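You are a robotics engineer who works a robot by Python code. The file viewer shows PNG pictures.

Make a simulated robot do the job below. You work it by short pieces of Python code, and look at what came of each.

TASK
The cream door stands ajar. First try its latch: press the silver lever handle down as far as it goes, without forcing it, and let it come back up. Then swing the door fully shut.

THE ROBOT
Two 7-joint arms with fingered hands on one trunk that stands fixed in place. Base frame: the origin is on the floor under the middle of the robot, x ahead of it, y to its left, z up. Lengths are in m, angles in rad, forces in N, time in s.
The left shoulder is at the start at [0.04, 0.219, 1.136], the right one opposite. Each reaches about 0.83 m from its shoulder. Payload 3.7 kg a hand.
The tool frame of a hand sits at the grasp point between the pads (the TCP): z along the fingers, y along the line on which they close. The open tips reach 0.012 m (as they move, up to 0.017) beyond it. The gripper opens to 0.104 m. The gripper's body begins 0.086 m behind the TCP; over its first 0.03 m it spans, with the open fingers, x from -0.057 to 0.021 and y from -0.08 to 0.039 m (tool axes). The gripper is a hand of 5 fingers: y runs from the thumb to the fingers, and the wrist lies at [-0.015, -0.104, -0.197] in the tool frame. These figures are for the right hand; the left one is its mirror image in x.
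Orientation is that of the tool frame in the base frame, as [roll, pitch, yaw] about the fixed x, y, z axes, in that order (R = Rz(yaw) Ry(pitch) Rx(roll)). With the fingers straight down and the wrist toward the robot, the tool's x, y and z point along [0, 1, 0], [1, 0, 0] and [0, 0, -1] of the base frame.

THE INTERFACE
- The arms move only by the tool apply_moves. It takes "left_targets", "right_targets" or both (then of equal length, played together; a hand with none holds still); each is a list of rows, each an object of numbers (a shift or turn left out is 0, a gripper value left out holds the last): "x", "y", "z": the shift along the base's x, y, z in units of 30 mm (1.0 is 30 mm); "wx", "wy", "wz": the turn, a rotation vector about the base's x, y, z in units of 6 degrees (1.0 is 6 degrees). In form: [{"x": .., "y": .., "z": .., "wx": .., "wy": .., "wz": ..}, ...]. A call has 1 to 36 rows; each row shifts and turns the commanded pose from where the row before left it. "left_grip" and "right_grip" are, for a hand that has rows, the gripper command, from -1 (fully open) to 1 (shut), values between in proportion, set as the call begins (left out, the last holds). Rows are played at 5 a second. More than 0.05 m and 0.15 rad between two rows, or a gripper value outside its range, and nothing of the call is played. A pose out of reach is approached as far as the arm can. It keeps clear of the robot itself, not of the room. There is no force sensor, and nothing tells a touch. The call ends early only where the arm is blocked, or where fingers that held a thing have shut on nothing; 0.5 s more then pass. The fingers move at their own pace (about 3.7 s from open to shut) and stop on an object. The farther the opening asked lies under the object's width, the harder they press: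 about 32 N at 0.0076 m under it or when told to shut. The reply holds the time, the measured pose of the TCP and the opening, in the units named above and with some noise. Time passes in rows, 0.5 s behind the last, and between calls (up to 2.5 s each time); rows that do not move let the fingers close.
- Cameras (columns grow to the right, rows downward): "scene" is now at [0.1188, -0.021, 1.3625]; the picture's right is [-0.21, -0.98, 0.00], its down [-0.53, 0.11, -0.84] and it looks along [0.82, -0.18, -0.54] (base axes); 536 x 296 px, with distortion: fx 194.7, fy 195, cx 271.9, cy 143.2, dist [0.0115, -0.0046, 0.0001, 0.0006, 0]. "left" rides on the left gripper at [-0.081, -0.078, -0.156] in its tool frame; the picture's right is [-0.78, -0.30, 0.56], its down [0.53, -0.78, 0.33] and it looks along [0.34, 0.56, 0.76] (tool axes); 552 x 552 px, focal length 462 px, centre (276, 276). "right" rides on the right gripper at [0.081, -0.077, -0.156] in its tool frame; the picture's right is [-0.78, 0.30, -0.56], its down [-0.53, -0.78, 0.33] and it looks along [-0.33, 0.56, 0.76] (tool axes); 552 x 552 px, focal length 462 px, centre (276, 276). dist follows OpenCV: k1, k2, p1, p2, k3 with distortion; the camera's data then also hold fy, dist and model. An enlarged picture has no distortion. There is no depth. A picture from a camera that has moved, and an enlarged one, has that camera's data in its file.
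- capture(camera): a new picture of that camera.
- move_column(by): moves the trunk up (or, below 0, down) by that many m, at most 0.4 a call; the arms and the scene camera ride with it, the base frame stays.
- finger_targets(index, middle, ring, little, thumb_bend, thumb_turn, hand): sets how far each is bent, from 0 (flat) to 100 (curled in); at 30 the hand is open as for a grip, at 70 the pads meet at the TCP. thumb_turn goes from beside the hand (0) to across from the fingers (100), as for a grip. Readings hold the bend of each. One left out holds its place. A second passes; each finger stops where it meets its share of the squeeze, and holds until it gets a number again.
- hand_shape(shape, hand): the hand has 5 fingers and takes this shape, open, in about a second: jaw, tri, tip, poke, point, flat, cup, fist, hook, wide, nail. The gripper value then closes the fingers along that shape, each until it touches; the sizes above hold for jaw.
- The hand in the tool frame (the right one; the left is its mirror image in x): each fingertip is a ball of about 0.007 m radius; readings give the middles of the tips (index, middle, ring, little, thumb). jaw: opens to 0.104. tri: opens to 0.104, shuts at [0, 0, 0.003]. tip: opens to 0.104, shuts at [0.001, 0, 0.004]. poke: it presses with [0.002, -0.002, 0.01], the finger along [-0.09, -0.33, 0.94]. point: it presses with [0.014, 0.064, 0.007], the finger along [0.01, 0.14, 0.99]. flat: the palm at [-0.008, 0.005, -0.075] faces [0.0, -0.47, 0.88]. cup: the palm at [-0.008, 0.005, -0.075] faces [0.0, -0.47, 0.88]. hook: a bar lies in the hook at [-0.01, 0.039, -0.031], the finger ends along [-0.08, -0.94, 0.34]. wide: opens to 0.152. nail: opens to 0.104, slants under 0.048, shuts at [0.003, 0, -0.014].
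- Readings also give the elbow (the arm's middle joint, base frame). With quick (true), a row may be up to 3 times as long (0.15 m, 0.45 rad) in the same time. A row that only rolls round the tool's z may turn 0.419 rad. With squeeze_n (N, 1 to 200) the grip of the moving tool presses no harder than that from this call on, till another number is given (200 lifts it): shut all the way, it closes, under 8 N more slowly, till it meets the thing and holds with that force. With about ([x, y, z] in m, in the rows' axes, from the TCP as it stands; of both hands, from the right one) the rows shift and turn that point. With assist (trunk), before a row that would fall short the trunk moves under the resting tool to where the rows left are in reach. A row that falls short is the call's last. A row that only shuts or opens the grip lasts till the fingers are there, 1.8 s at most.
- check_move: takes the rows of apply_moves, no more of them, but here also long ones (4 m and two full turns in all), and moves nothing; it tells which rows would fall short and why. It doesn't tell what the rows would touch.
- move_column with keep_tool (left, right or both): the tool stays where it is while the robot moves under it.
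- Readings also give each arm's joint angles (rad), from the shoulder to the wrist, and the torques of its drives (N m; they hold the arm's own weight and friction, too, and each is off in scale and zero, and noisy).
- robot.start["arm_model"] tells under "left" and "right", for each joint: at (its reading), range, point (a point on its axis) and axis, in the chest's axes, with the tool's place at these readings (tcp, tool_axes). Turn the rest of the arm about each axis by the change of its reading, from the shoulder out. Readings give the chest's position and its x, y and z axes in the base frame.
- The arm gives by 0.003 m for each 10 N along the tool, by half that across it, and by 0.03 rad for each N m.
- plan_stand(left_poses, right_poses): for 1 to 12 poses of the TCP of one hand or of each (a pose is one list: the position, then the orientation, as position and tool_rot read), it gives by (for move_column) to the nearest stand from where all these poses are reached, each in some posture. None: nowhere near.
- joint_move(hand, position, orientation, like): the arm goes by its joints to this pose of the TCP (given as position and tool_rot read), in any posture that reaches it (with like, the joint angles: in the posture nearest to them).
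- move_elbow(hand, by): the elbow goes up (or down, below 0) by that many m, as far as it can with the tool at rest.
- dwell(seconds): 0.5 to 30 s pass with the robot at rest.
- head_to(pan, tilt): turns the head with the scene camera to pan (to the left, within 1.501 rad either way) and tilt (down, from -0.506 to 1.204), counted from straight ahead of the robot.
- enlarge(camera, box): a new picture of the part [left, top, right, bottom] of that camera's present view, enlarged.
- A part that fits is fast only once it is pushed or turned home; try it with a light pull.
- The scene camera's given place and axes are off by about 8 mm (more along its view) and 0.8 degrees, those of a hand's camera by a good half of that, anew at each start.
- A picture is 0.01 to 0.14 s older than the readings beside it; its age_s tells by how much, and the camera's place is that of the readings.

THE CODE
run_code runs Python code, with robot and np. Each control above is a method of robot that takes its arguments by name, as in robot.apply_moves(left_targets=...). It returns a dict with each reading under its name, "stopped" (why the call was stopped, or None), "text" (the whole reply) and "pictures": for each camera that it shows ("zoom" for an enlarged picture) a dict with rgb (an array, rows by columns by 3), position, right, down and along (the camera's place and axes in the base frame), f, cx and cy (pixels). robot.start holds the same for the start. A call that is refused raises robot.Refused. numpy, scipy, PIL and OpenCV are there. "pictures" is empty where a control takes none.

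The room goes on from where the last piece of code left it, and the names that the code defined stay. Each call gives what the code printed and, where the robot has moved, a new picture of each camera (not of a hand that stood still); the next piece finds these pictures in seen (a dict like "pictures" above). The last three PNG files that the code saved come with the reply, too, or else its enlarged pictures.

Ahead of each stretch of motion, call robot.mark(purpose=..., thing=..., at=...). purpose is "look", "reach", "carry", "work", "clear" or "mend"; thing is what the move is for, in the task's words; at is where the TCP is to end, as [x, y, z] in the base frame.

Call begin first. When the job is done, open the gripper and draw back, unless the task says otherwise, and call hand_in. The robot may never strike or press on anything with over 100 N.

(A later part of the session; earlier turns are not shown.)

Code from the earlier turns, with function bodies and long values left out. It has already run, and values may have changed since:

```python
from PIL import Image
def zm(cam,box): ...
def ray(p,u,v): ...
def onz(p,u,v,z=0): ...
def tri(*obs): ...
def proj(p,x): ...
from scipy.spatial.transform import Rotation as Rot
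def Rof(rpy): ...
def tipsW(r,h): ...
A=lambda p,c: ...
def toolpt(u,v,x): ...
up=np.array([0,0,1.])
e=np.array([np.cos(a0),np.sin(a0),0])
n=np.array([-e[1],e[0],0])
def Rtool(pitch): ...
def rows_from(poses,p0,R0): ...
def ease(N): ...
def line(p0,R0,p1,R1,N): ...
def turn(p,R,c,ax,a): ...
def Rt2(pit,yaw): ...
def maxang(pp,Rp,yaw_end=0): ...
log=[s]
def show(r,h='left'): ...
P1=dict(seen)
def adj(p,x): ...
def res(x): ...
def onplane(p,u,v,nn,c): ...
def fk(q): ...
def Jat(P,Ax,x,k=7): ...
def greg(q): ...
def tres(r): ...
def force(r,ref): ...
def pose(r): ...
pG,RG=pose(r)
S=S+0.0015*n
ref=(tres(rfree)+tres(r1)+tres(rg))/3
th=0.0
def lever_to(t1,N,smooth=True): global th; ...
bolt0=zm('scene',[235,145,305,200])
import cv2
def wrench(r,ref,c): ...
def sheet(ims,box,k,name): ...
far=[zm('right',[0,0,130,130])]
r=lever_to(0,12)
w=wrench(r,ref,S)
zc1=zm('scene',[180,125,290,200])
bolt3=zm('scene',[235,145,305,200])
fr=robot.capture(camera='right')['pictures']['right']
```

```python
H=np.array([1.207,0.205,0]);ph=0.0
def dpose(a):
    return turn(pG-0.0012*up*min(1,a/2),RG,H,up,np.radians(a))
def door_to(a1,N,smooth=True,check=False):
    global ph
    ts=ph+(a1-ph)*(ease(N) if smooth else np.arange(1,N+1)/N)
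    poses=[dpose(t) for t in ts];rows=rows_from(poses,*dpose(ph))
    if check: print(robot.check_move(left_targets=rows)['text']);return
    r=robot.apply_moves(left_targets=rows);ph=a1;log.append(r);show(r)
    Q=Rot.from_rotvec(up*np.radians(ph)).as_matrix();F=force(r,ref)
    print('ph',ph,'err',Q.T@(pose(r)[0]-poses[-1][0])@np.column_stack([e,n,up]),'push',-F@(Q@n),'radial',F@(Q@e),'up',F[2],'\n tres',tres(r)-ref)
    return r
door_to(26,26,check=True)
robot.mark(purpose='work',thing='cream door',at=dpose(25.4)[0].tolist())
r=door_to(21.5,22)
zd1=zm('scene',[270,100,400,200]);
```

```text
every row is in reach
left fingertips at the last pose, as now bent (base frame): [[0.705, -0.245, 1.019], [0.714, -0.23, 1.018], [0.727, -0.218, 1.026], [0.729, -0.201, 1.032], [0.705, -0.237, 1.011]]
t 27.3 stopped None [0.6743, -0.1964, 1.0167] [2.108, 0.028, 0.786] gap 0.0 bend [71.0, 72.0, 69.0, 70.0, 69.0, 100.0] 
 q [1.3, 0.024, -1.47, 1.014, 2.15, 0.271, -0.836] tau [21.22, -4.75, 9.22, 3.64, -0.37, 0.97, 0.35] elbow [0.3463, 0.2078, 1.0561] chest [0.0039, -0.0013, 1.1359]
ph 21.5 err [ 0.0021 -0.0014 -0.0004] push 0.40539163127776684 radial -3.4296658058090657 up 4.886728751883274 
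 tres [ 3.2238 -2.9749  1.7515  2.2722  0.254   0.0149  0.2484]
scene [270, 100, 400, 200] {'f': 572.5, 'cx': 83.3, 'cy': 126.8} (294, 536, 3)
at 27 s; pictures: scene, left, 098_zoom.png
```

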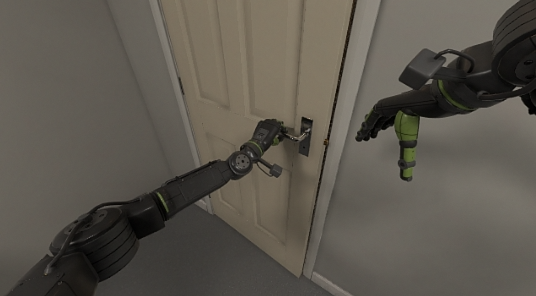

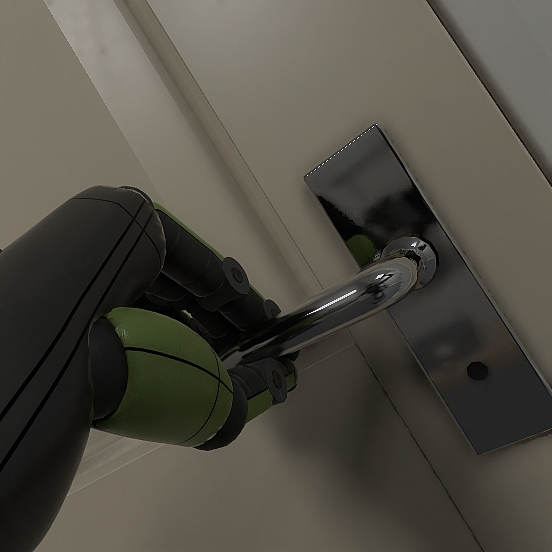

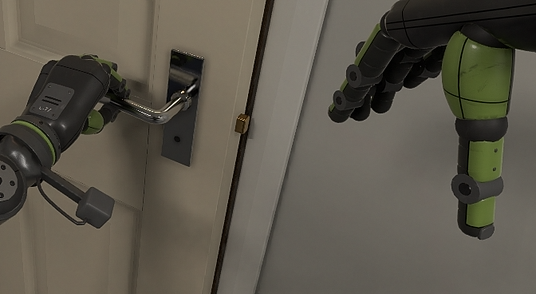

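```python
r21=r
fr=robot.capture(camera='right')['pictures']['right'];Image.fromarray(fr['rgb']).save('a.png')
zr0=zm('right',[220,60,400,240]);Image.fromarray(zr0['rgb']).save('b.png')
zs0=zm('scene',[260,240,360,295]);Image.fromarray(zs0['rgb']).save('c.png')
```

```text
right [220, 60, 400, 240] {'f': 1416.0, 'cx': 171.7, 'cy': 662.4} (552, 552, 3)
scene [260, 240, 360, 295] {'f': 1047.1, 'cx': 64.3, 'cy': -517.6} (294, 536, 3)
at 27 s; pictures: a.png, b.png, c.png
```

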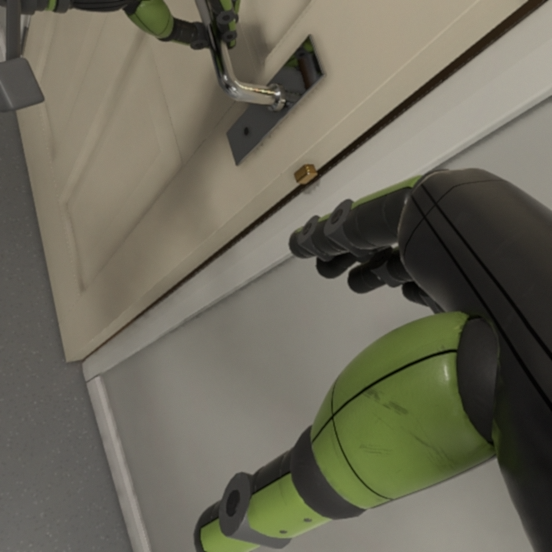

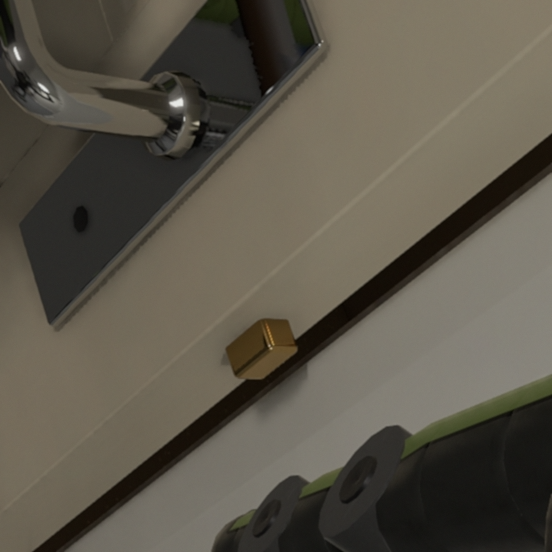

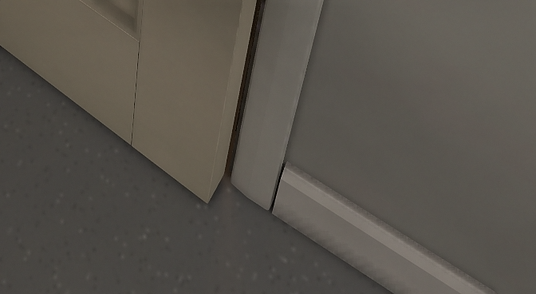

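```python
P2=dict(seen)
zs1=zm('scene',[180,190,280,245])
b1=onz(A(zs0,0),207,204,0.008);b2=onz(A(zs0,0),0,46,0.008);b3=onz(A(zs0,0),226,173,0.008);c1=onz(A(zs0,0),232,185);c2=onz(A(zs0,0),270,212)
print(b1,b2,b3,c1,c2,np.degrees(np.arctan2(*(b2-b1)[[1,0]])))
b1=onz(A(fr,2),66,362,0.008);b2=onz(A(fr,2),17,112,0.008);c1=onz(A(fr,2),86,383);c2=onz(A(fr,2),127,551)
print(b1,b2,np.degrees(np.arctan2(*(b2-b1)[[1,0]])),np.degrees(np.arctan2(*(c1-c2)[[1,0]])))
print('threshold',np.degrees(np.arctan2(*(onz(A(P1['right'],2),68,98)-onz(A(P1['right'],2),135,319))[[1,0]])))
```

```text
scene [180, 190, 280, 245] {'f': 1043.9, 'cx': 492.1, 'cy': -250.0} (294, 536, 3)
[ 0.6166 -0.314   0.008 ] [ 0.848 -0.113  0.008] [ 0.6425 -0.3466  0.008 ] [ 0.632  -0.3509  0.    ] [ 0.5959 -0.3838  0.    ] 40.99843950554648
[ 0.6167 -0.3131  0.008 ] [1.1833 0.1789 0.008 ] 40.969724328435255 43.08827647471991
threshold 44.83438661942821
at 27 s; pictures: 103_zoom.png
```

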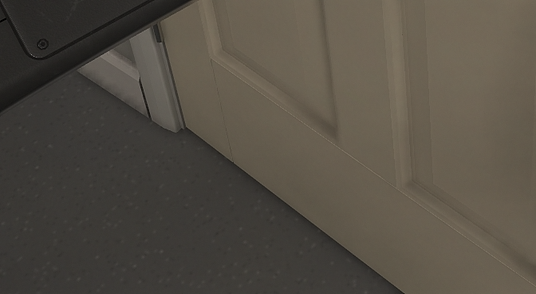

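```python
zr=[zr0]
for a,N in((22.7,3),(23.4,2),(24.1,2),(24.7,2)):
    r=door_to(a,N,False);zr.append(zm('right',[220,60,400,240]))
    Q=Rot.from_rotvec(up*np.radians(ph)).as_matrix()
    if r['stopped'] or -force(r,ref)@(Q@n)>8: break
Image.fromarray(np.hstack([z['rgb'][100:500,150:552] for z in zr])).save('a.png')
```

```text
t 28.3 stopped None [0.683, -0.2079, 1.0168] [2.11, 0.029, 0.8] gap 0.0 bend [71.0, 72.0, 70.0, 70.0, 69.0, 100.0] 
 q [1.295, -0.038, -1.442, 0.922, 2.098, 0.248, -0.806] tau [22.62, -6.23, 9.04, 4.01, -0.35, 1.29, 0.33] elbow [0.3457, 0.1833, 1.0535] chest [0.0038, -0.0015, 1.1359]
ph 22.7 err [ 0.0019 -0.0019 -0.0003] push 5.790490578273247 radial -3.4205103614839096 up 5.985593118459592 
 tres [ 4.5177 -4.2205  2.0224  2.4599  0.2399  0.3023  0.228 ]
right [220, 60, 400, 240] {'f': 1416.0, 'cx': 171.7, 'cy': 662.4} (552, 552, 3)
t 29.2 stopped None [0.6883, -0.2146, 1.0165] [2.114, 0.03, 0.817] gap 0.0 bend [71.0, 72.0, 70.0, 70.0, 69.0, 100.0] 
 q [1.312, -0.073, -1.47, 0.867, 2.096, 0.262, -0.773] tau [21.34, -5.3, 8.77, 4.0, -0.35, 1.31, 0.45] elbow [0.345, 0.1775, 1.0567] chest [0.0042, -0.0023, 1.1369]
ph 23.4 err [ 0.0018 -0.0023 -0.0006] push -1.2610701882504067 radial -3.846353443205357 up 5.851716220226973 
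 tres [ 3.1588 -3.3031  1.987   2.6772  0.2465  0.2854  0.348 ]
right [220, 60, 400, 240] {'f': 1416.0, 'cx': 171.7, 'cy': 662.4} (552, 552, 3)
t 30.0 stopped None [0.6925, -0.2178, 1.0169] [2.11, 0.028, 0.824] gap 0.0 bend [71.0, 73.0, 70.0, 70.0, 69.0, 100.0] 
 q [1.304, -0.112, -1.447, 0.805, 2.026, 0.248, -0.728] tau [23.41, -7.19, 8.91, 3.47, -0.2, 1.87, 0.31] elbow [0.342, 0.1649, 1.0548] chest [0.001, -0.0024, 1.1365]
ph 24.1 err [ 0.0033  0.0006 -0.0002] push 14.86164273867582 radial -2.2950786040680793 up 6.221773633900007 
 tres [ 5.2095 -5.0171  2.478   1.9732  0.3688  0.7946  0.2084]
right [220, 60, 400, 240] {'f': 1416.0, 'cx': 171.7, 'cy': 662.4} (552, 552, 3)
at 30 s; pictures: scene, left, a.png
```

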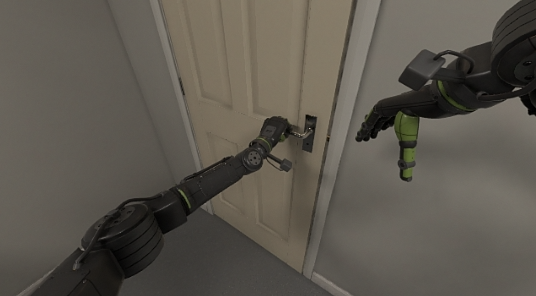

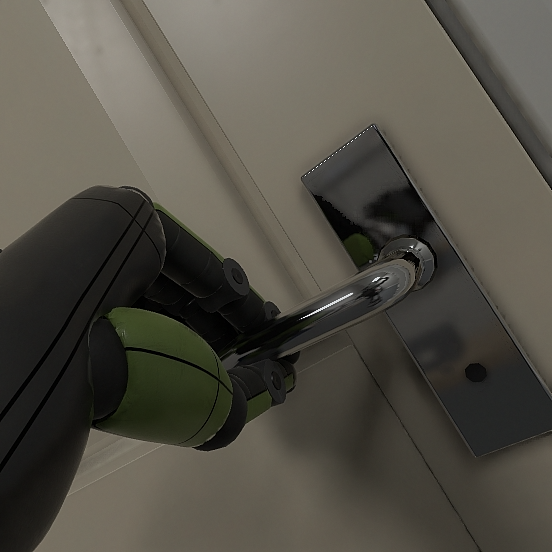

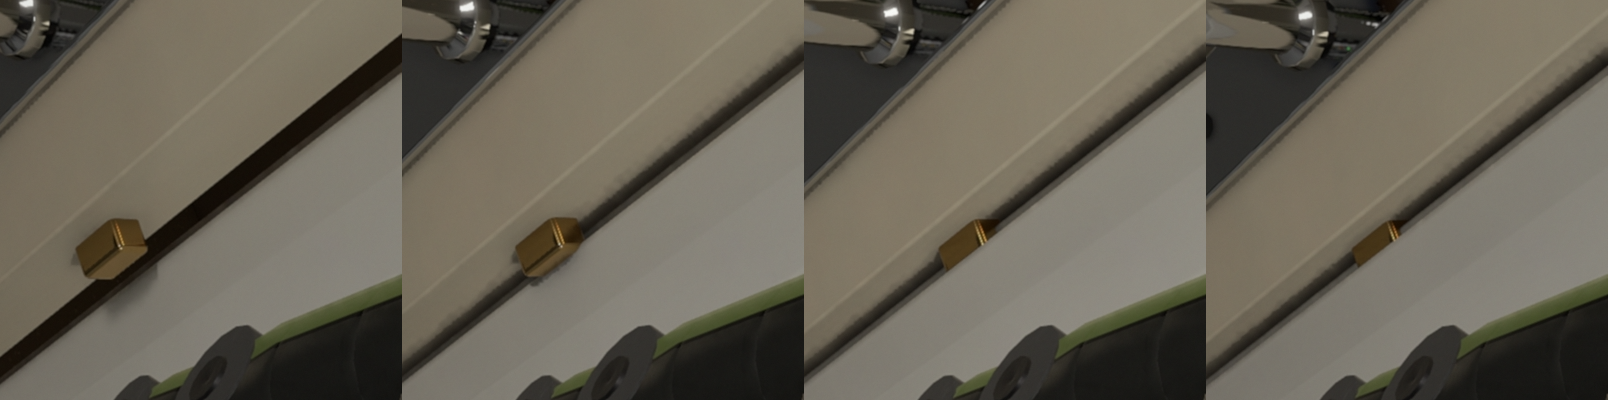

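```python
zr1=zm('right',[270,130,360,220]);Image.fromarray(zr1['rgb']).save('a.png')
zs2=zm('scene',[260,240,360,295]);Image.fromarray(zs2['rgb']).save('b.png')
zs3=zm('scene',[285,112,375,162]);Image.fromarray(zs3['rgb']).save('c.png')
zr.append(zm('right',[220,60,400,240]))
def track(z,tpl=zr[0]['rgb'][190:245,55:105]):
    m=cv2.matchTemplate(z['rgb'],tpl,cv2.TM_CCOEFF_NORMED);_,v,_,l=cv2.minMaxLoc(m);return l,round(v,2)
print([track(z) for z in zr])
```

```text
right [270, 130, 360, 220] {'f': 2832.1, 'cx': 36.8, 'cy': 895.5} (552, 552, 3)
scene [260, 240, 360, 295] {'f': 1047.1, 'cx': 64.3, 'cy': -517.6} (294, 536, 3)
scene [285, 112, 375, 162] {'f': 1143.9, 'cx': -72.2, 'cy': 183.0} (294, 536, 3)
right [220, 60, 400, 240] {'f': 1416.0, 'cx': 171.7, 'cy': 662.4} (552, 552, 3)
[((55, 190), 1.0), ((91, 192), 0.99), ((112, 195), 0.99), ((124, 197), 0.99), ((124, 197), 0.99)]
at 30 s; pictures: a.png, b.png, c.png
```

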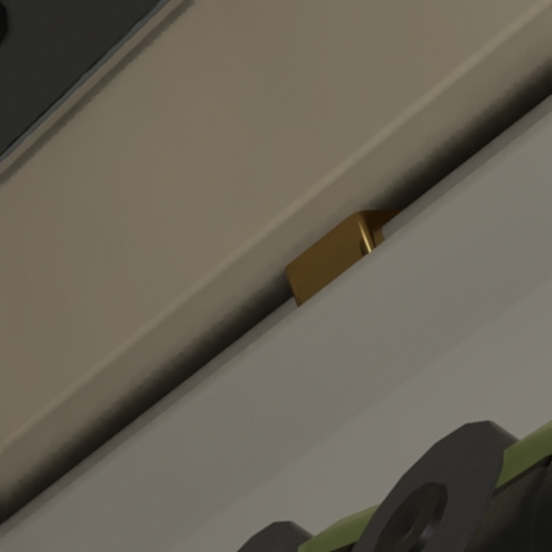

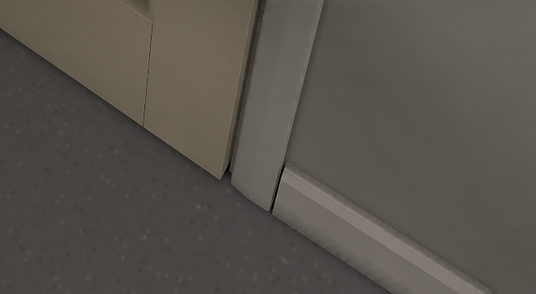

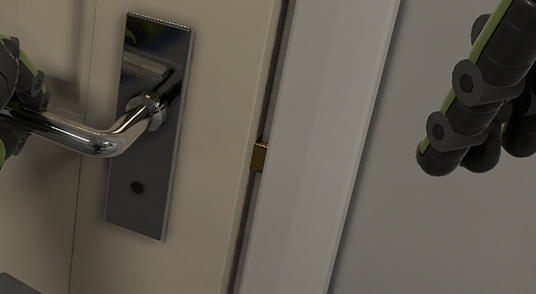

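```python
b1=onz(A(zs2,0),220,180,0.008);b2=onz(A(zs2,0),0,28,0.008);print(b1,np.degrees(np.arctan2(*(b2-b1)[[1,0]])))
r=door_to(24.35,1,False);zr.append(zm('right',[220,60,400,240]));print(track(zr[-1]))
zr2=zm('right',[270,130,360,220]);Image.fromarray(np.hstack([zr1['rgb'],zr2['rgb']])).save('a.png')
```

```text
[ 0.6377 -0.3373  0.008 ] 43.23869992152369
t 30.7 stopped None [0.6931, -0.2186, 1.0157] [2.108, 0.027, 0.837] gap 0.0 bend [71.0, 73.0, 70.0, 70.0, 69.0, 100.0] 
 q [1.302, -0.124, -1.447, 0.789, 2.026, 0.258, -0.731] tau [24.27, -7.35, 9.83, 3.1, -0.44, 2.02, 0.37] elbow [0.3422, 0.1613, 1.0544] chest [0.002, -0.0003, 1.1379]
ph 24.35 err [ 0.0035  0.0025 -0.0014] push 18.557773760241357 radial -1.5351975682497312 up 7.2531525466737525 
 tres [ 6.0802 -5.1236  3.5002  1.5895  0.14    0.947   0.2685]
right [220, 60, 400, 240] {'f': 1416.0, 'cx': 171.7, 'cy': 662.4} (552, 552, 3)
((123, 196), 0.99)
right [270, 130, 360, 220] {'f': 2832.1, 'cx': 36.8, 'cy': 895.5} (552, 552, 3)
at 31 s; pictures: scene, a.png
```

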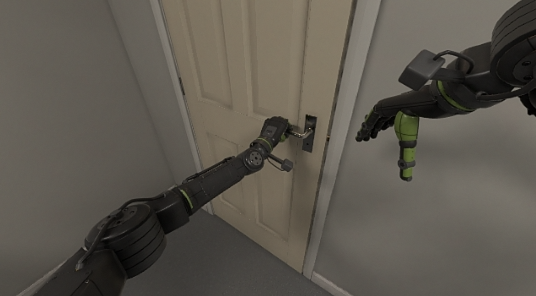

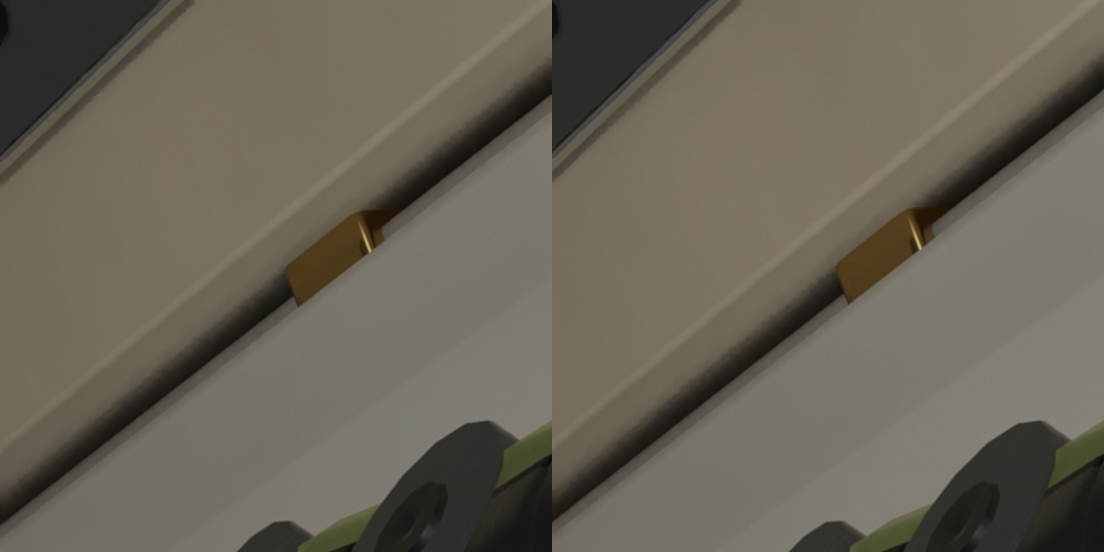

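```python
def fpose(t,a):
    p,R=turn(pG,RG,S,n,np.radians(t))
    return turn(p-0.0012*up*(1-t/41),R,H,up,np.radians(a))
def both(seq,check=False):
    global th,ph
    poses=[fpose(*x) for x in seq];rows=rows_from(poses,*fpose(th,ph))
    if check:
        t=robot.check_move(left_targets=rows)['text'];print(t);return t
    r=robot.apply_moves(left_targets=rows);th,ph=seq[-1];log.append(r);show(r)
    Q=Rot.from_rotvec(up*np.radians(ph)).as_matrix();F=force(r,ref);w=wrench(r,ref,H+Q@(S-H))
    print('th,ph',th,ph,'err',Q.T@(pose(r)[0]-poses[-1][0])@np.column_stack([e,n,up]),'push',-F@(Q@n),'radial',F@(Q@e),'up',F[2],'Tsp',w[3:]@(Q@n),'\n tres',tres(r)-ref)
    return r
seq=[(0,24.0),(0,23.7)]+[(41*t,23.7) for t in ease(11)]
t=both(seq+[(41,a) for a in(24.2,24.7,25.2,25.5,25.8)]+[(t,25.6) for t in(34,27,20,13,6,0)],True)
if t.startswith('every'):
    robot.mark(purpose='work',thing='silver lever handle',at=fpose(41,23.7)[0].tolist())
    r=both(seq);zr.append(zm('right',[220,60,400,240]));print(track(zr[-1]))
    zr3=zm('right',[270,130,360,220]);Image.fromarray(np.hstack([zr[-1]['rgb'],zr3['rgb']])).save('a.png')
```

```text
every row is in reach
left fingertips at the last pose, as now bent (base frame): [[0.701, -0.24, 1.017], [0.71, -0.225, 1.016], [0.723, -0.214, 1.023], [0.727, -0.197, 1.031], [0.702, -0.232, 1.011]]
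t 33.8 stopped None [0.6786, -0.2284, 0.978] [2.156, 0.736, 0.847] gap 0.0 bend [71.0, 73.0, 71.0, 68.0, 70.0, 100.0] 
 q [1.246, -0.131, -1.504, 0.775, 2.129, 0.307, -0.112] tau [18.81, -7.1, 6.82, 4.29, -0.25, 0.45, 0.53] elbow [0.3346, 0.1567, 1.0372] chest [0.0028, -0.0013, 1.1362]
th,ph 41.0 23.7 err [ 0.0032 -0.002   0.001 ] push 1.7657080908872256 radial -4.926166974770824 up 2.480607072130989 Tsp 0.29019402709411884 
 tres [ 0.9921 -4.3884  0.5981  2.7975  0.308  -0.5131  0.3222]
right [220, 60, 400, 240] {'f': 1416.0, 'cx': 171.7, 'cy': 662.4} (552, 552, 3)
((116, 196), 0.98)
right [270, 130, 360, 220] {'f': 2832.1, 'cx': 36.8, 'cy': 895.5} (552, 552, 3)
at 34 s; pictures: scene, left, a.png
```

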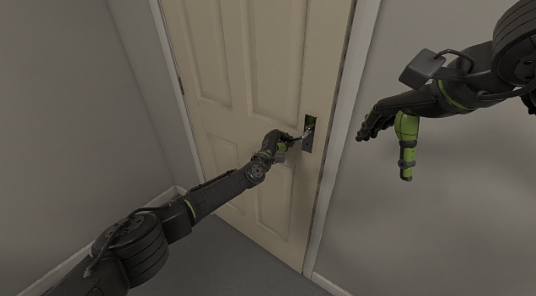

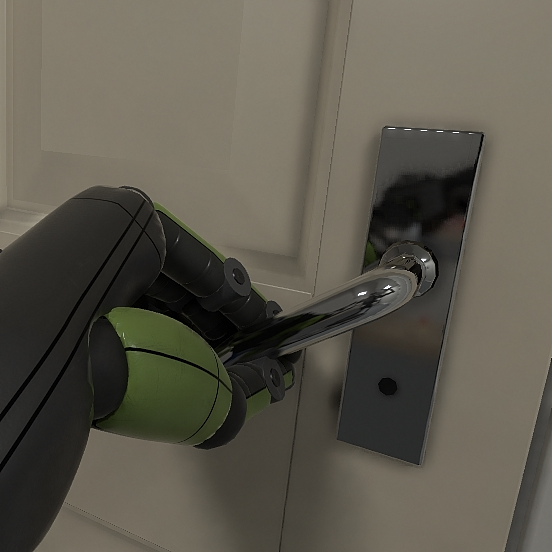

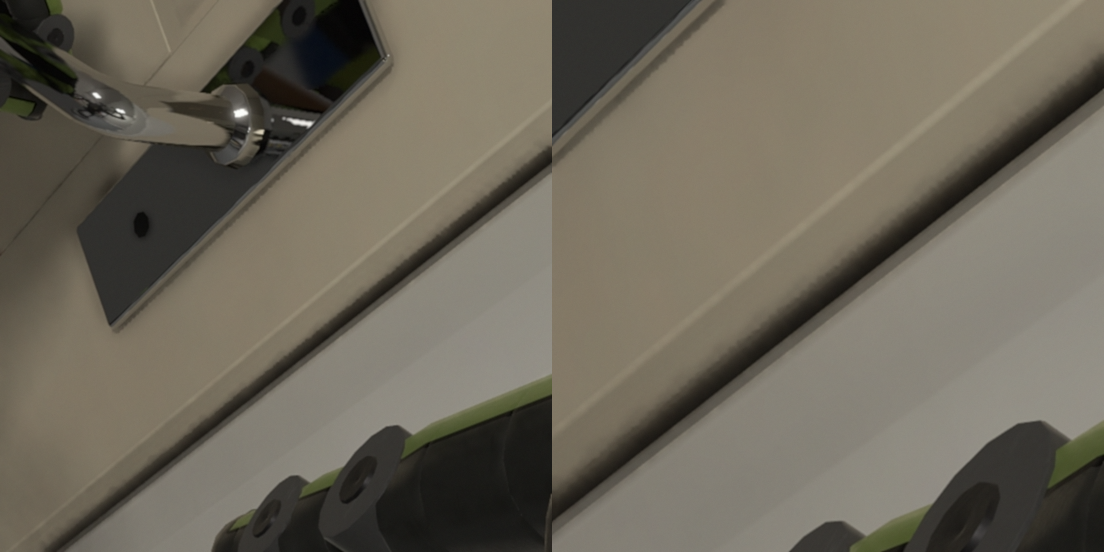

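```python
robot.mark(purpose='work',thing='cream door',at=fpose(41,25.5)[0].tolist())
u0=track(zr[-1])[0][0];ph0=ph
for seq in([(41,24.0),(41,24.35)],[(41,24.7),(41,25.05)],[(41,25.35)],[(41,25.6)]):
    r=both(seq);zr.append(zm('right',[220,60,400,240]));u=track(zr[-1])[0][0];lag=(ph-ph0)-(u-u0)/30;print('u',u,'lag deg',lag)
    if r['stopped'] or lag>0.22: break
zr3=zm('right',[270,130,360,220]);Image.fromarray(np.hstack([zr[-1]['rgb'],zr3['rgb']])).save('a.png')
zs2=zm('scene',[260,240,360,295]);Image.fromarray(zs2['rgb']).save('b.png')
```

```text
t 34.6 stopped None [0.6842, -0.234, 0.9783] [2.151, 0.74, 0.85] gap 0.0 bend [71.0, 73.0, 71.0, 68.0, 70.0, 100.0] 
 q [1.241, -0.169, -1.485, 0.707, 2.049, 0.293, -0.047] tau [18.42, -5.82, 6.32, 4.06, -0.1, 0.65, 0.46] elbow [0.3302, 0.1453, 1.0364] chest [0.0035, -0.0026, 1.1368]
th,ph 41 24.35 err [ 0.0039 -0.0022  0.0013] push -2.796453323986323 radial -4.057743848867131 up 2.365537985270487 Tsp 0.2272301588082698 
 tres [ 0.5805 -2.9409  0.4853  2.4543  0.4221 -0.3847  0.2521]
right [220, 60, 400, 240] {'f': 1416.0, 'cx': 171.7, 'cy': 662.4} (552, 552, 3)
u 131 lag deg 0.15000000000000213
t 35.4 stopped None [0.687, -0.2395, 0.9783] [2.155, 0.736, 0.861] gap 0.0 bend [71.0, 73.0, 71.0, 68.0, 70.0, 100.0] 
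 q [1.244, -0.218, -1.477, 0.623, 1.972, 0.279, 0.026] tau [19.01, -6.55, 6.11, 3.53, -0.22, 0.74, 0.51] elbow [0.3298, 0.1264, 1.0418] chest [0.0035, -0.0024, 1.1368]
th,ph 41 25.05 err [0.0027 0.0003 0.0013] push 4.460247314691492 radial -3.463924839407077 up 1.6928648360569327 Tsp 0.23718081871657665 
 tres [ 1.169  -3.5297  0.7538  1.9146  0.2634 -0.3728  0.3023]
right [220, 60, 400, 240] {'f': 1416.0, 'cx': 171.7, 'cy': 662.4} (552, 552, 3)
u 152 lag deg 0.15000000000000147
t 36.0 stopped None [0.6913, -0.2427, 0.9776] [2.155, 0.74, 0.87] gap 0.0 bend [71.0, 73.0, 71.0, 68.0, 70.0, 100.0] 
 q [1.246, -0.244, -1.475, 0.579, 1.936, 0.279, 0.068] tau [18.67, -6.12, 5.59, 4.03, -0.12, 0.79, 0.5] elbow [0.3319, 0.124, 1.0437] chest [0.0036, -0.0026, 1.1368]
th,ph 41 25.35 err [ 0.0037 -0.0015  0.0006] push -2.5955626745951537 radial -4.127317242487675 up 2.3971549011476174 Tsp 0.2144345001756296 
 tres [ 0.8428 -3.0319  0.4978  2.4258  0.3507 -0.3592  0.2919]
right [220, 60, 400, 240] {'f': 1416.0, 'cx': 171.7, 'cy': 662.4} (552, 552, 3)
u 161 lag deg 0.15000000000000213
t 36.5 stopped None [0.6918, -0.2429, 0.9778] [2.153, 0.74, 0.87] gap 0.0 bend [71.0, 73.0, 71.0, 68.0, 70.0, 100.0] 
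 q [1.25, -0.262, -1.482, 0.545, 1.883, 0.276, 0.131] tau [19.9, -7.63, 5.12, 3.61, -0.12, 0.94, 0.5] elbow [0.3241, 0.1167, 1.0441] chest [0.0012, -0.002, 1.1369]
th,ph 41 25.6 err [0.0042 0.001  0.0008] push 11.485905109026591 radial -3.565172272542207 up 1.2851497063710458 Tsp 0.25118869033220315 
 tres [ 2.0802 -4.5222  0.2129  2.0821  0.3265 -0.2669  0.2919]
right [220, 60, 400, 240] {'f': 1416.0, 'cx': 171.7, 'cy': 662.4} (552, 552, 3)
u 163 lag deg 0.3333333333333355
right [270, 130, 360, 220] {'f': 2832.1, 'cx': 36.8, 'cy': 895.5} (552, 552, 3)
scene [260, 240, 360, 295] {'f': 1047.1, 'cx': 64.3, 'cy': -517.6} (294, 536, 3)
at 37 s; pictures: scene, left, a.png, b.png
```

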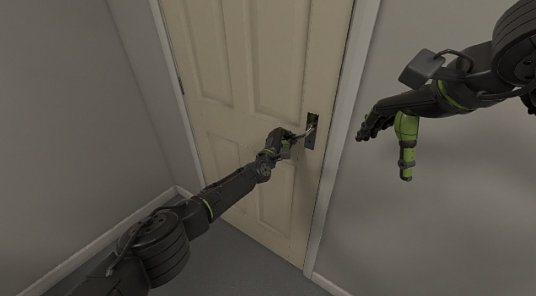

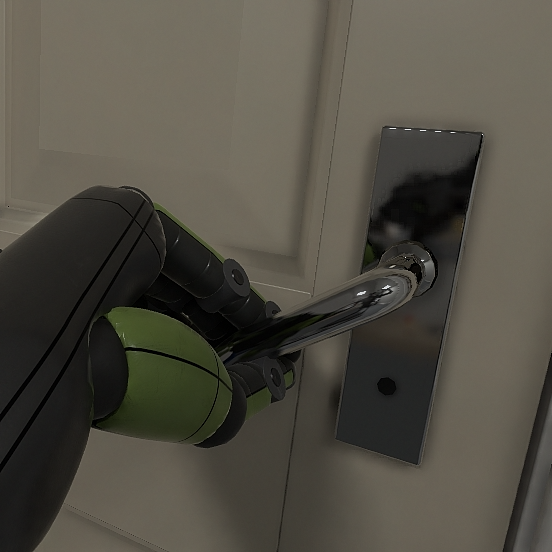

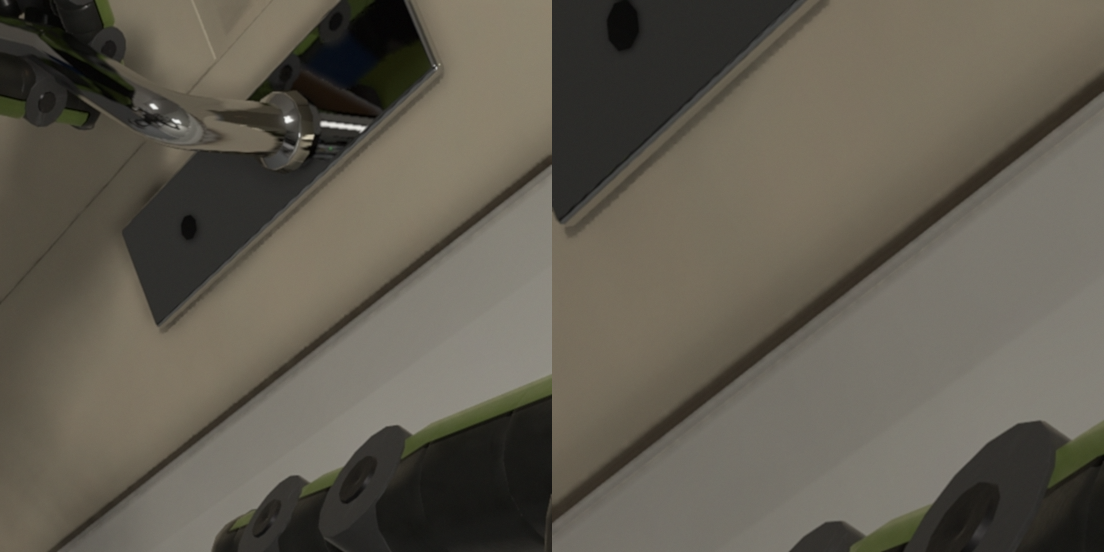

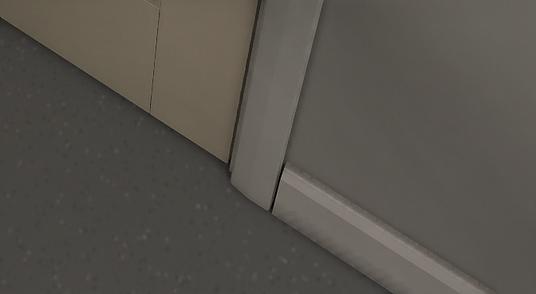

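```python
b1=onz(A(zs2,0),228,163,0.008);b2=onz(A(zs2,0),0,16,0.008);print(b1,np.degrees(np.arctan2(*(b2-b1)[[1,0]])))
seq=[(41*(1-t),25.6) for t in ease(11)]
t=both(seq,True)
if t.startswith('every'):
    robot.mark(purpose='work',thing='silver lever handle',at=fpose(0,25.6)[0].tolist())
    r=both(seq);zr.append(zm('right',[220,60,400,240]));print(track(zr[-1]))
    zr3=zm('right',[270,130,360,220]);Image.fromarray(np.hstack([zr[-1]['rgb'],zr3['rgb']])).save('a.png')
    zs3=zm('scene',[285,112,375,162]);Image.fromarray(zs3['rgb']).save('c.png')
```

```text
[ 0.6526 -0.3528  0.008 ] 44.735316152634994
every row is in reach
left fingertips at the last pose, as now bent (base frame): [[0.702, -0.24, 1.018], [0.71, -0.226, 1.017], [0.722, -0.214, 1.023], [0.728, -0.197, 1.033], [0.702, -0.233, 1.012]]
t 39.0 stopped None [0.7038, -0.2327, 1.0148] [2.108, 0.033, 0.844] gap 0.0 bend [71.0, 73.0, 71.0, 69.0, 70.0, 100.0] 
 q [1.381, -0.206, -1.632, 0.642, 1.953, 0.307, -0.443] tau [23.82, -6.48, 7.81, 1.61, -0.32, 2.18, 0.35] elbow [0.3422, 0.1345, 1.0778] chest [0.0019, -0.0003, 1.1365]
th,ph 0.0 25.6 err [ 0.0022 -0.0005 -0.0023] push 14.808865645766195 radial -2.8376278945358253 up 5.7903093856023915 Tsp -0.44431598965371794 
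 tres [ 5.4859 -4.7269  2.1347  1.6749  0.2012  0.8564  0.2477]
right [220, 60, 400, 240] {'f': 1416.0, 'cx': 171.7, 'cy': 662.4} (552, 552, 3)
((163, 198), 0.98)
right [270, 130, 360, 220] {'f': 2832.1, 'cx': 36.8, 'cy': 895.5} (552, 552, 3)
scene [285, 112, 375, 162] {'f': 1143.9, 'cx': -72.2, 'cy': 183.0} (294, 536, 3)
at 39 s; pictures: scene, left, a.png, c.png
```

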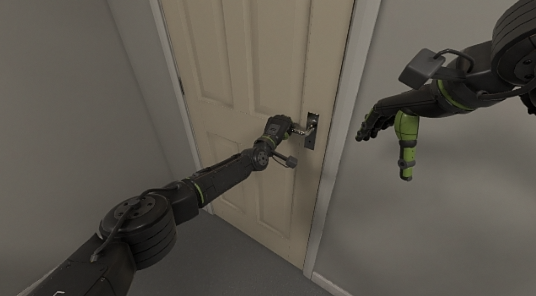

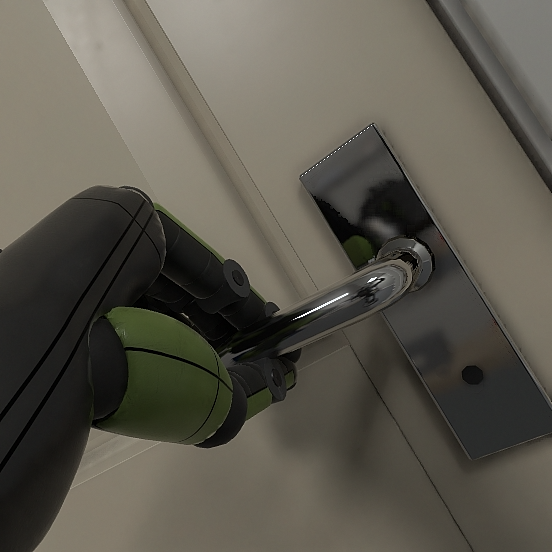

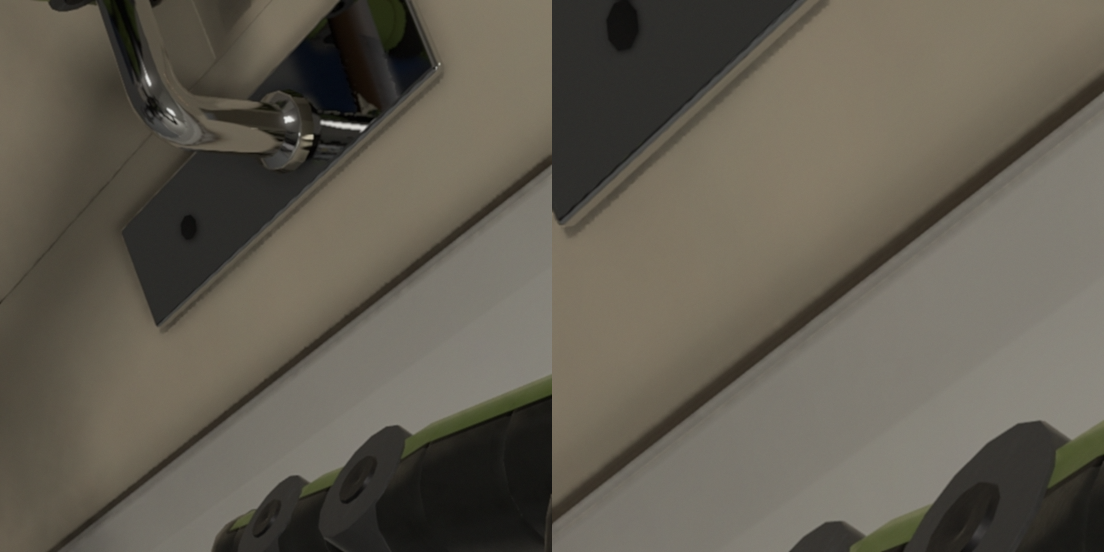

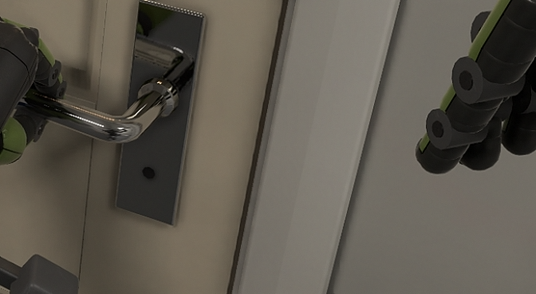

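```python
robot.mark(purpose='work',thing='cream door',at=fpose(0,24.9)[0].tolist())
r=both([(0,25.35),(0,25.1),(0,24.9)]);zr.append(zm('right',[220,60,400,240]));print(track(zr[-1]))
Image.fromarray(np.hstack([zr[-2]['rgb'],zr[-1]['rgb']])).save('a.png')
```

```text
t 40.2 stopped None [0.7008, -0.2308, 1.0164] [2.11, 0.031, 0.834] gap 0.0 bend [71.0, 73.0, 71.0, 69.0, 70.0, 100.0] 
 q [1.382, -0.162, -1.623, 0.723, 2.026, 0.314, -0.531] tau [20.71, -3.28, 8.06, 2.78, -0.22, 1.72, 0.37] elbow [0.346, 0.1467, 1.0771] chest [0.0076, -0.0048, 1.136]
th,ph 0 24.9 err [ 0.0008 -0.0052 -0.0007] push -12.785883246354377 radial -4.146694832367232 up 6.0936826630919425 Tsp -0.40404469590012326 
 tres [ 2.3876 -1.6185  1.9175  2.7443  0.3425  0.4618  0.268 ]
right [220, 60, 400, 240] {'f': 1416.0, 'cx': 171.7, 'cy': 662.4} (552, 552, 3)
((157, 197), 0.98)
at 40 s; pictures: scene, a.png
```

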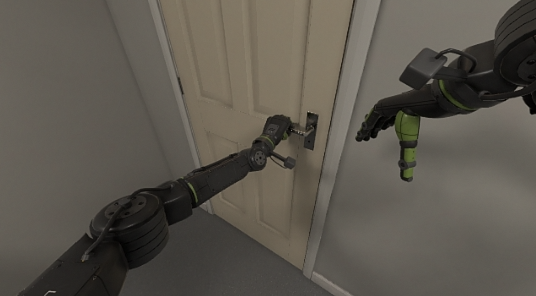

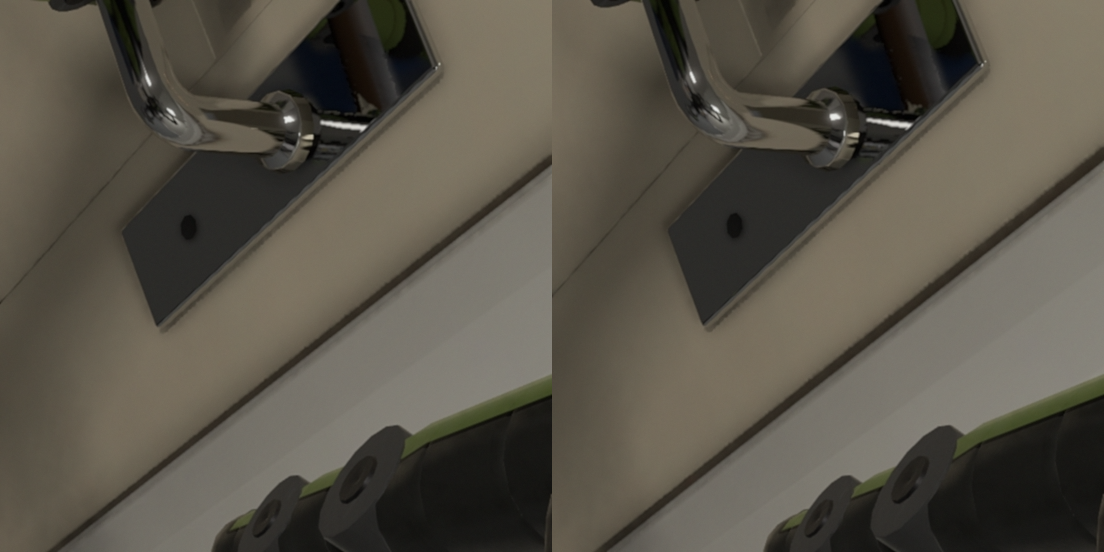

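```python
pe,Re=fpose(0,25.42)
pend=pe-0.10*Re[:,2]+np.array([-0.07,0.09,0.0])
robot.mark(purpose='clear',thing='silver lever handle',at=pend.tolist())
r=both([(0,25.2),(0,25.42)])
r=robot.apply_moves(left_targets=[dict(x=0)]*6,left_grip=-1);log.append(r);show(r)
rows=rows_from(line(pe,Re,pend,Re,13),pe,Re)
t=robot.check_move(left_targets=rows)['text'];print(t)
if r['left_finger_gap']>0.03 and t.startswith('every'):
    r=robot.apply_moves(left_targets=rows,left_grip=-1);log.append(r);show(r)
zr.append(zm('right',[220,60,400,240]));print(track(zr[-1]))
Image.fromarray(np.hstack([zr[-3]['rgb'],zr[-1]['rgb']])).save('a.png')
zs3=zm('scene',[260,100,380,166]);Image.fromarray(zs3['rgb']).save('c.png')
zs2=zm('scene',[260,240,360,295]);Image.fromarray(zs2['rgb']).save('b.png')
```

```text
t 41.0 stopped None [0.7029, -0.2313, 1.0153] [2.11, 0.026, 0.847] gap 0.0 bend [71.0, 73.0, 71.0, 69.0, 70.0, 100.0] 
 q [1.379, -0.188, -1.621, 0.677, 1.993, 0.307, -0.501] tau [22.81, -5.35, 8.38, 1.86, -0.26, 2.18, 0.36] elbow [0.34, 0.1393, 1.0769] chest [0.003, -0.0028, 1.1344]
th,ph 0 25.42 err [ 0.0024 -0.001  -0.0018] push 6.064250133449772 radial -2.8819815433624143 up 6.410048268628857 Tsp -0.3959490876824426 
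 tres [ 4.4857 -3.6114  2.5059  1.8231  0.2842  0.8957  0.2586]
t 43.9 stopped None [0.702, -0.2319, 1.019] [2.113, 0.031, 0.852] gap 0.0977 bend [31.0, 30.0, 30.0, 32.0, 33.0, 98.0] 
 q [1.381, -0.197, -1.618, 0.665, 2.019, 0.305, -0.522] tau [18.28, -2.2, 5.72, 0.34, -0.28, 1.02, 0.08] elbow [0.3414, 0.1393, 1.0757] chest [0.0028, -0.0027, 1.1369]
every row is in reach
left fingertips at the last pose, as now bent (base frame): [[0.59, -0.108, 1.117], [0.603, -0.097, 1.117], [0.611, -0.082, 1.119], [0.608, -0.059, 1.124], [0.545, -0.065, 1.017]]
t 48.3 stopped None [0.5695, -0.0836, 1.0691] [2.113, 0.031, 0.852] gap 0.0977 bend [31.0, 30.0, 30.0, 32.0, 33.0, 98.0] 
 q [1.613, 0.49, -1.801, 1.847, 2.69, 0.714, -1.075] tau [15.38, -0.28, 8.92, -0.68, -0.74, 0.47, 0.1] elbow [0.3291, 0.3491, 1.1443] chest [0.002, -0.001, 1.1363]
right [220, 60, 400, 240] {'f': 1416.0, 'cx': 171.7, 'cy': 662.4} (552, 552, 3)
((160, 197), 0.98)
scene [260, 100, 380, 166] {'f': 867.0, 'cx': 54.8, 'cy': 192.1} (294, 536, 3)
scene [260, 240, 360, 295] {'f': 1047.1, 'cx': 64.3, 'cy': -517.6} (294, 536, 3)
at 50 s; pictures: scene, left, a.png, c.png, b.png
```

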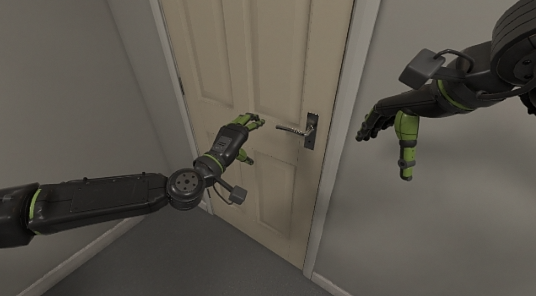

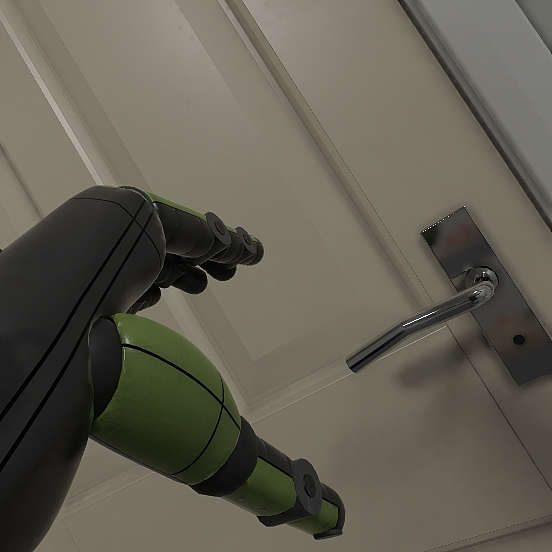

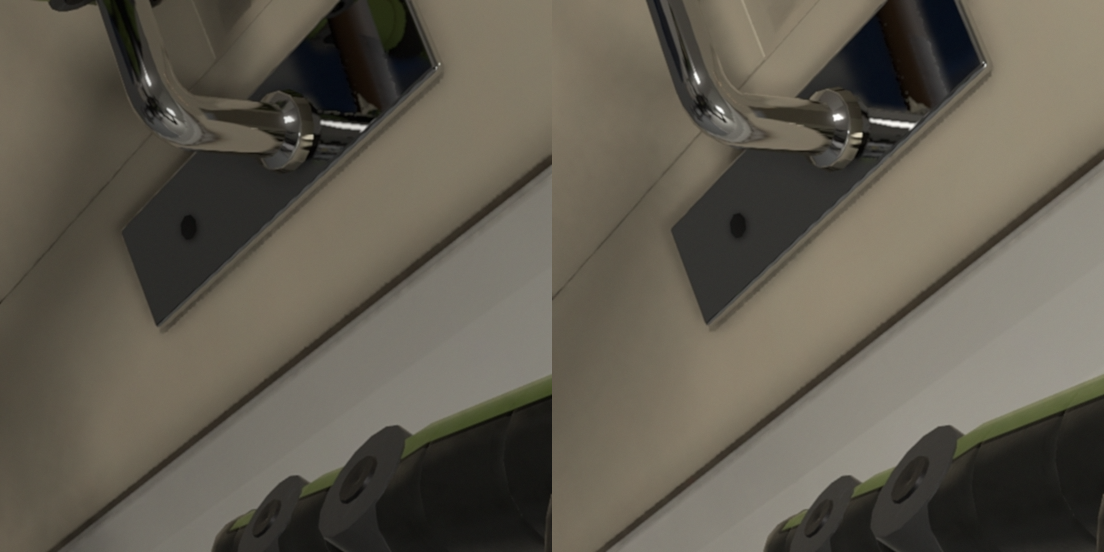

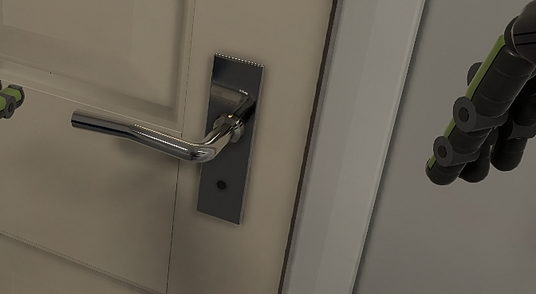

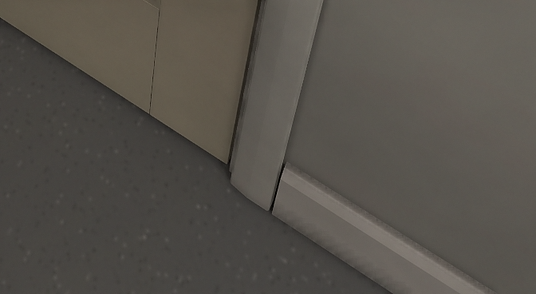

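Request:
hand_in()

```text
Handed in.
```

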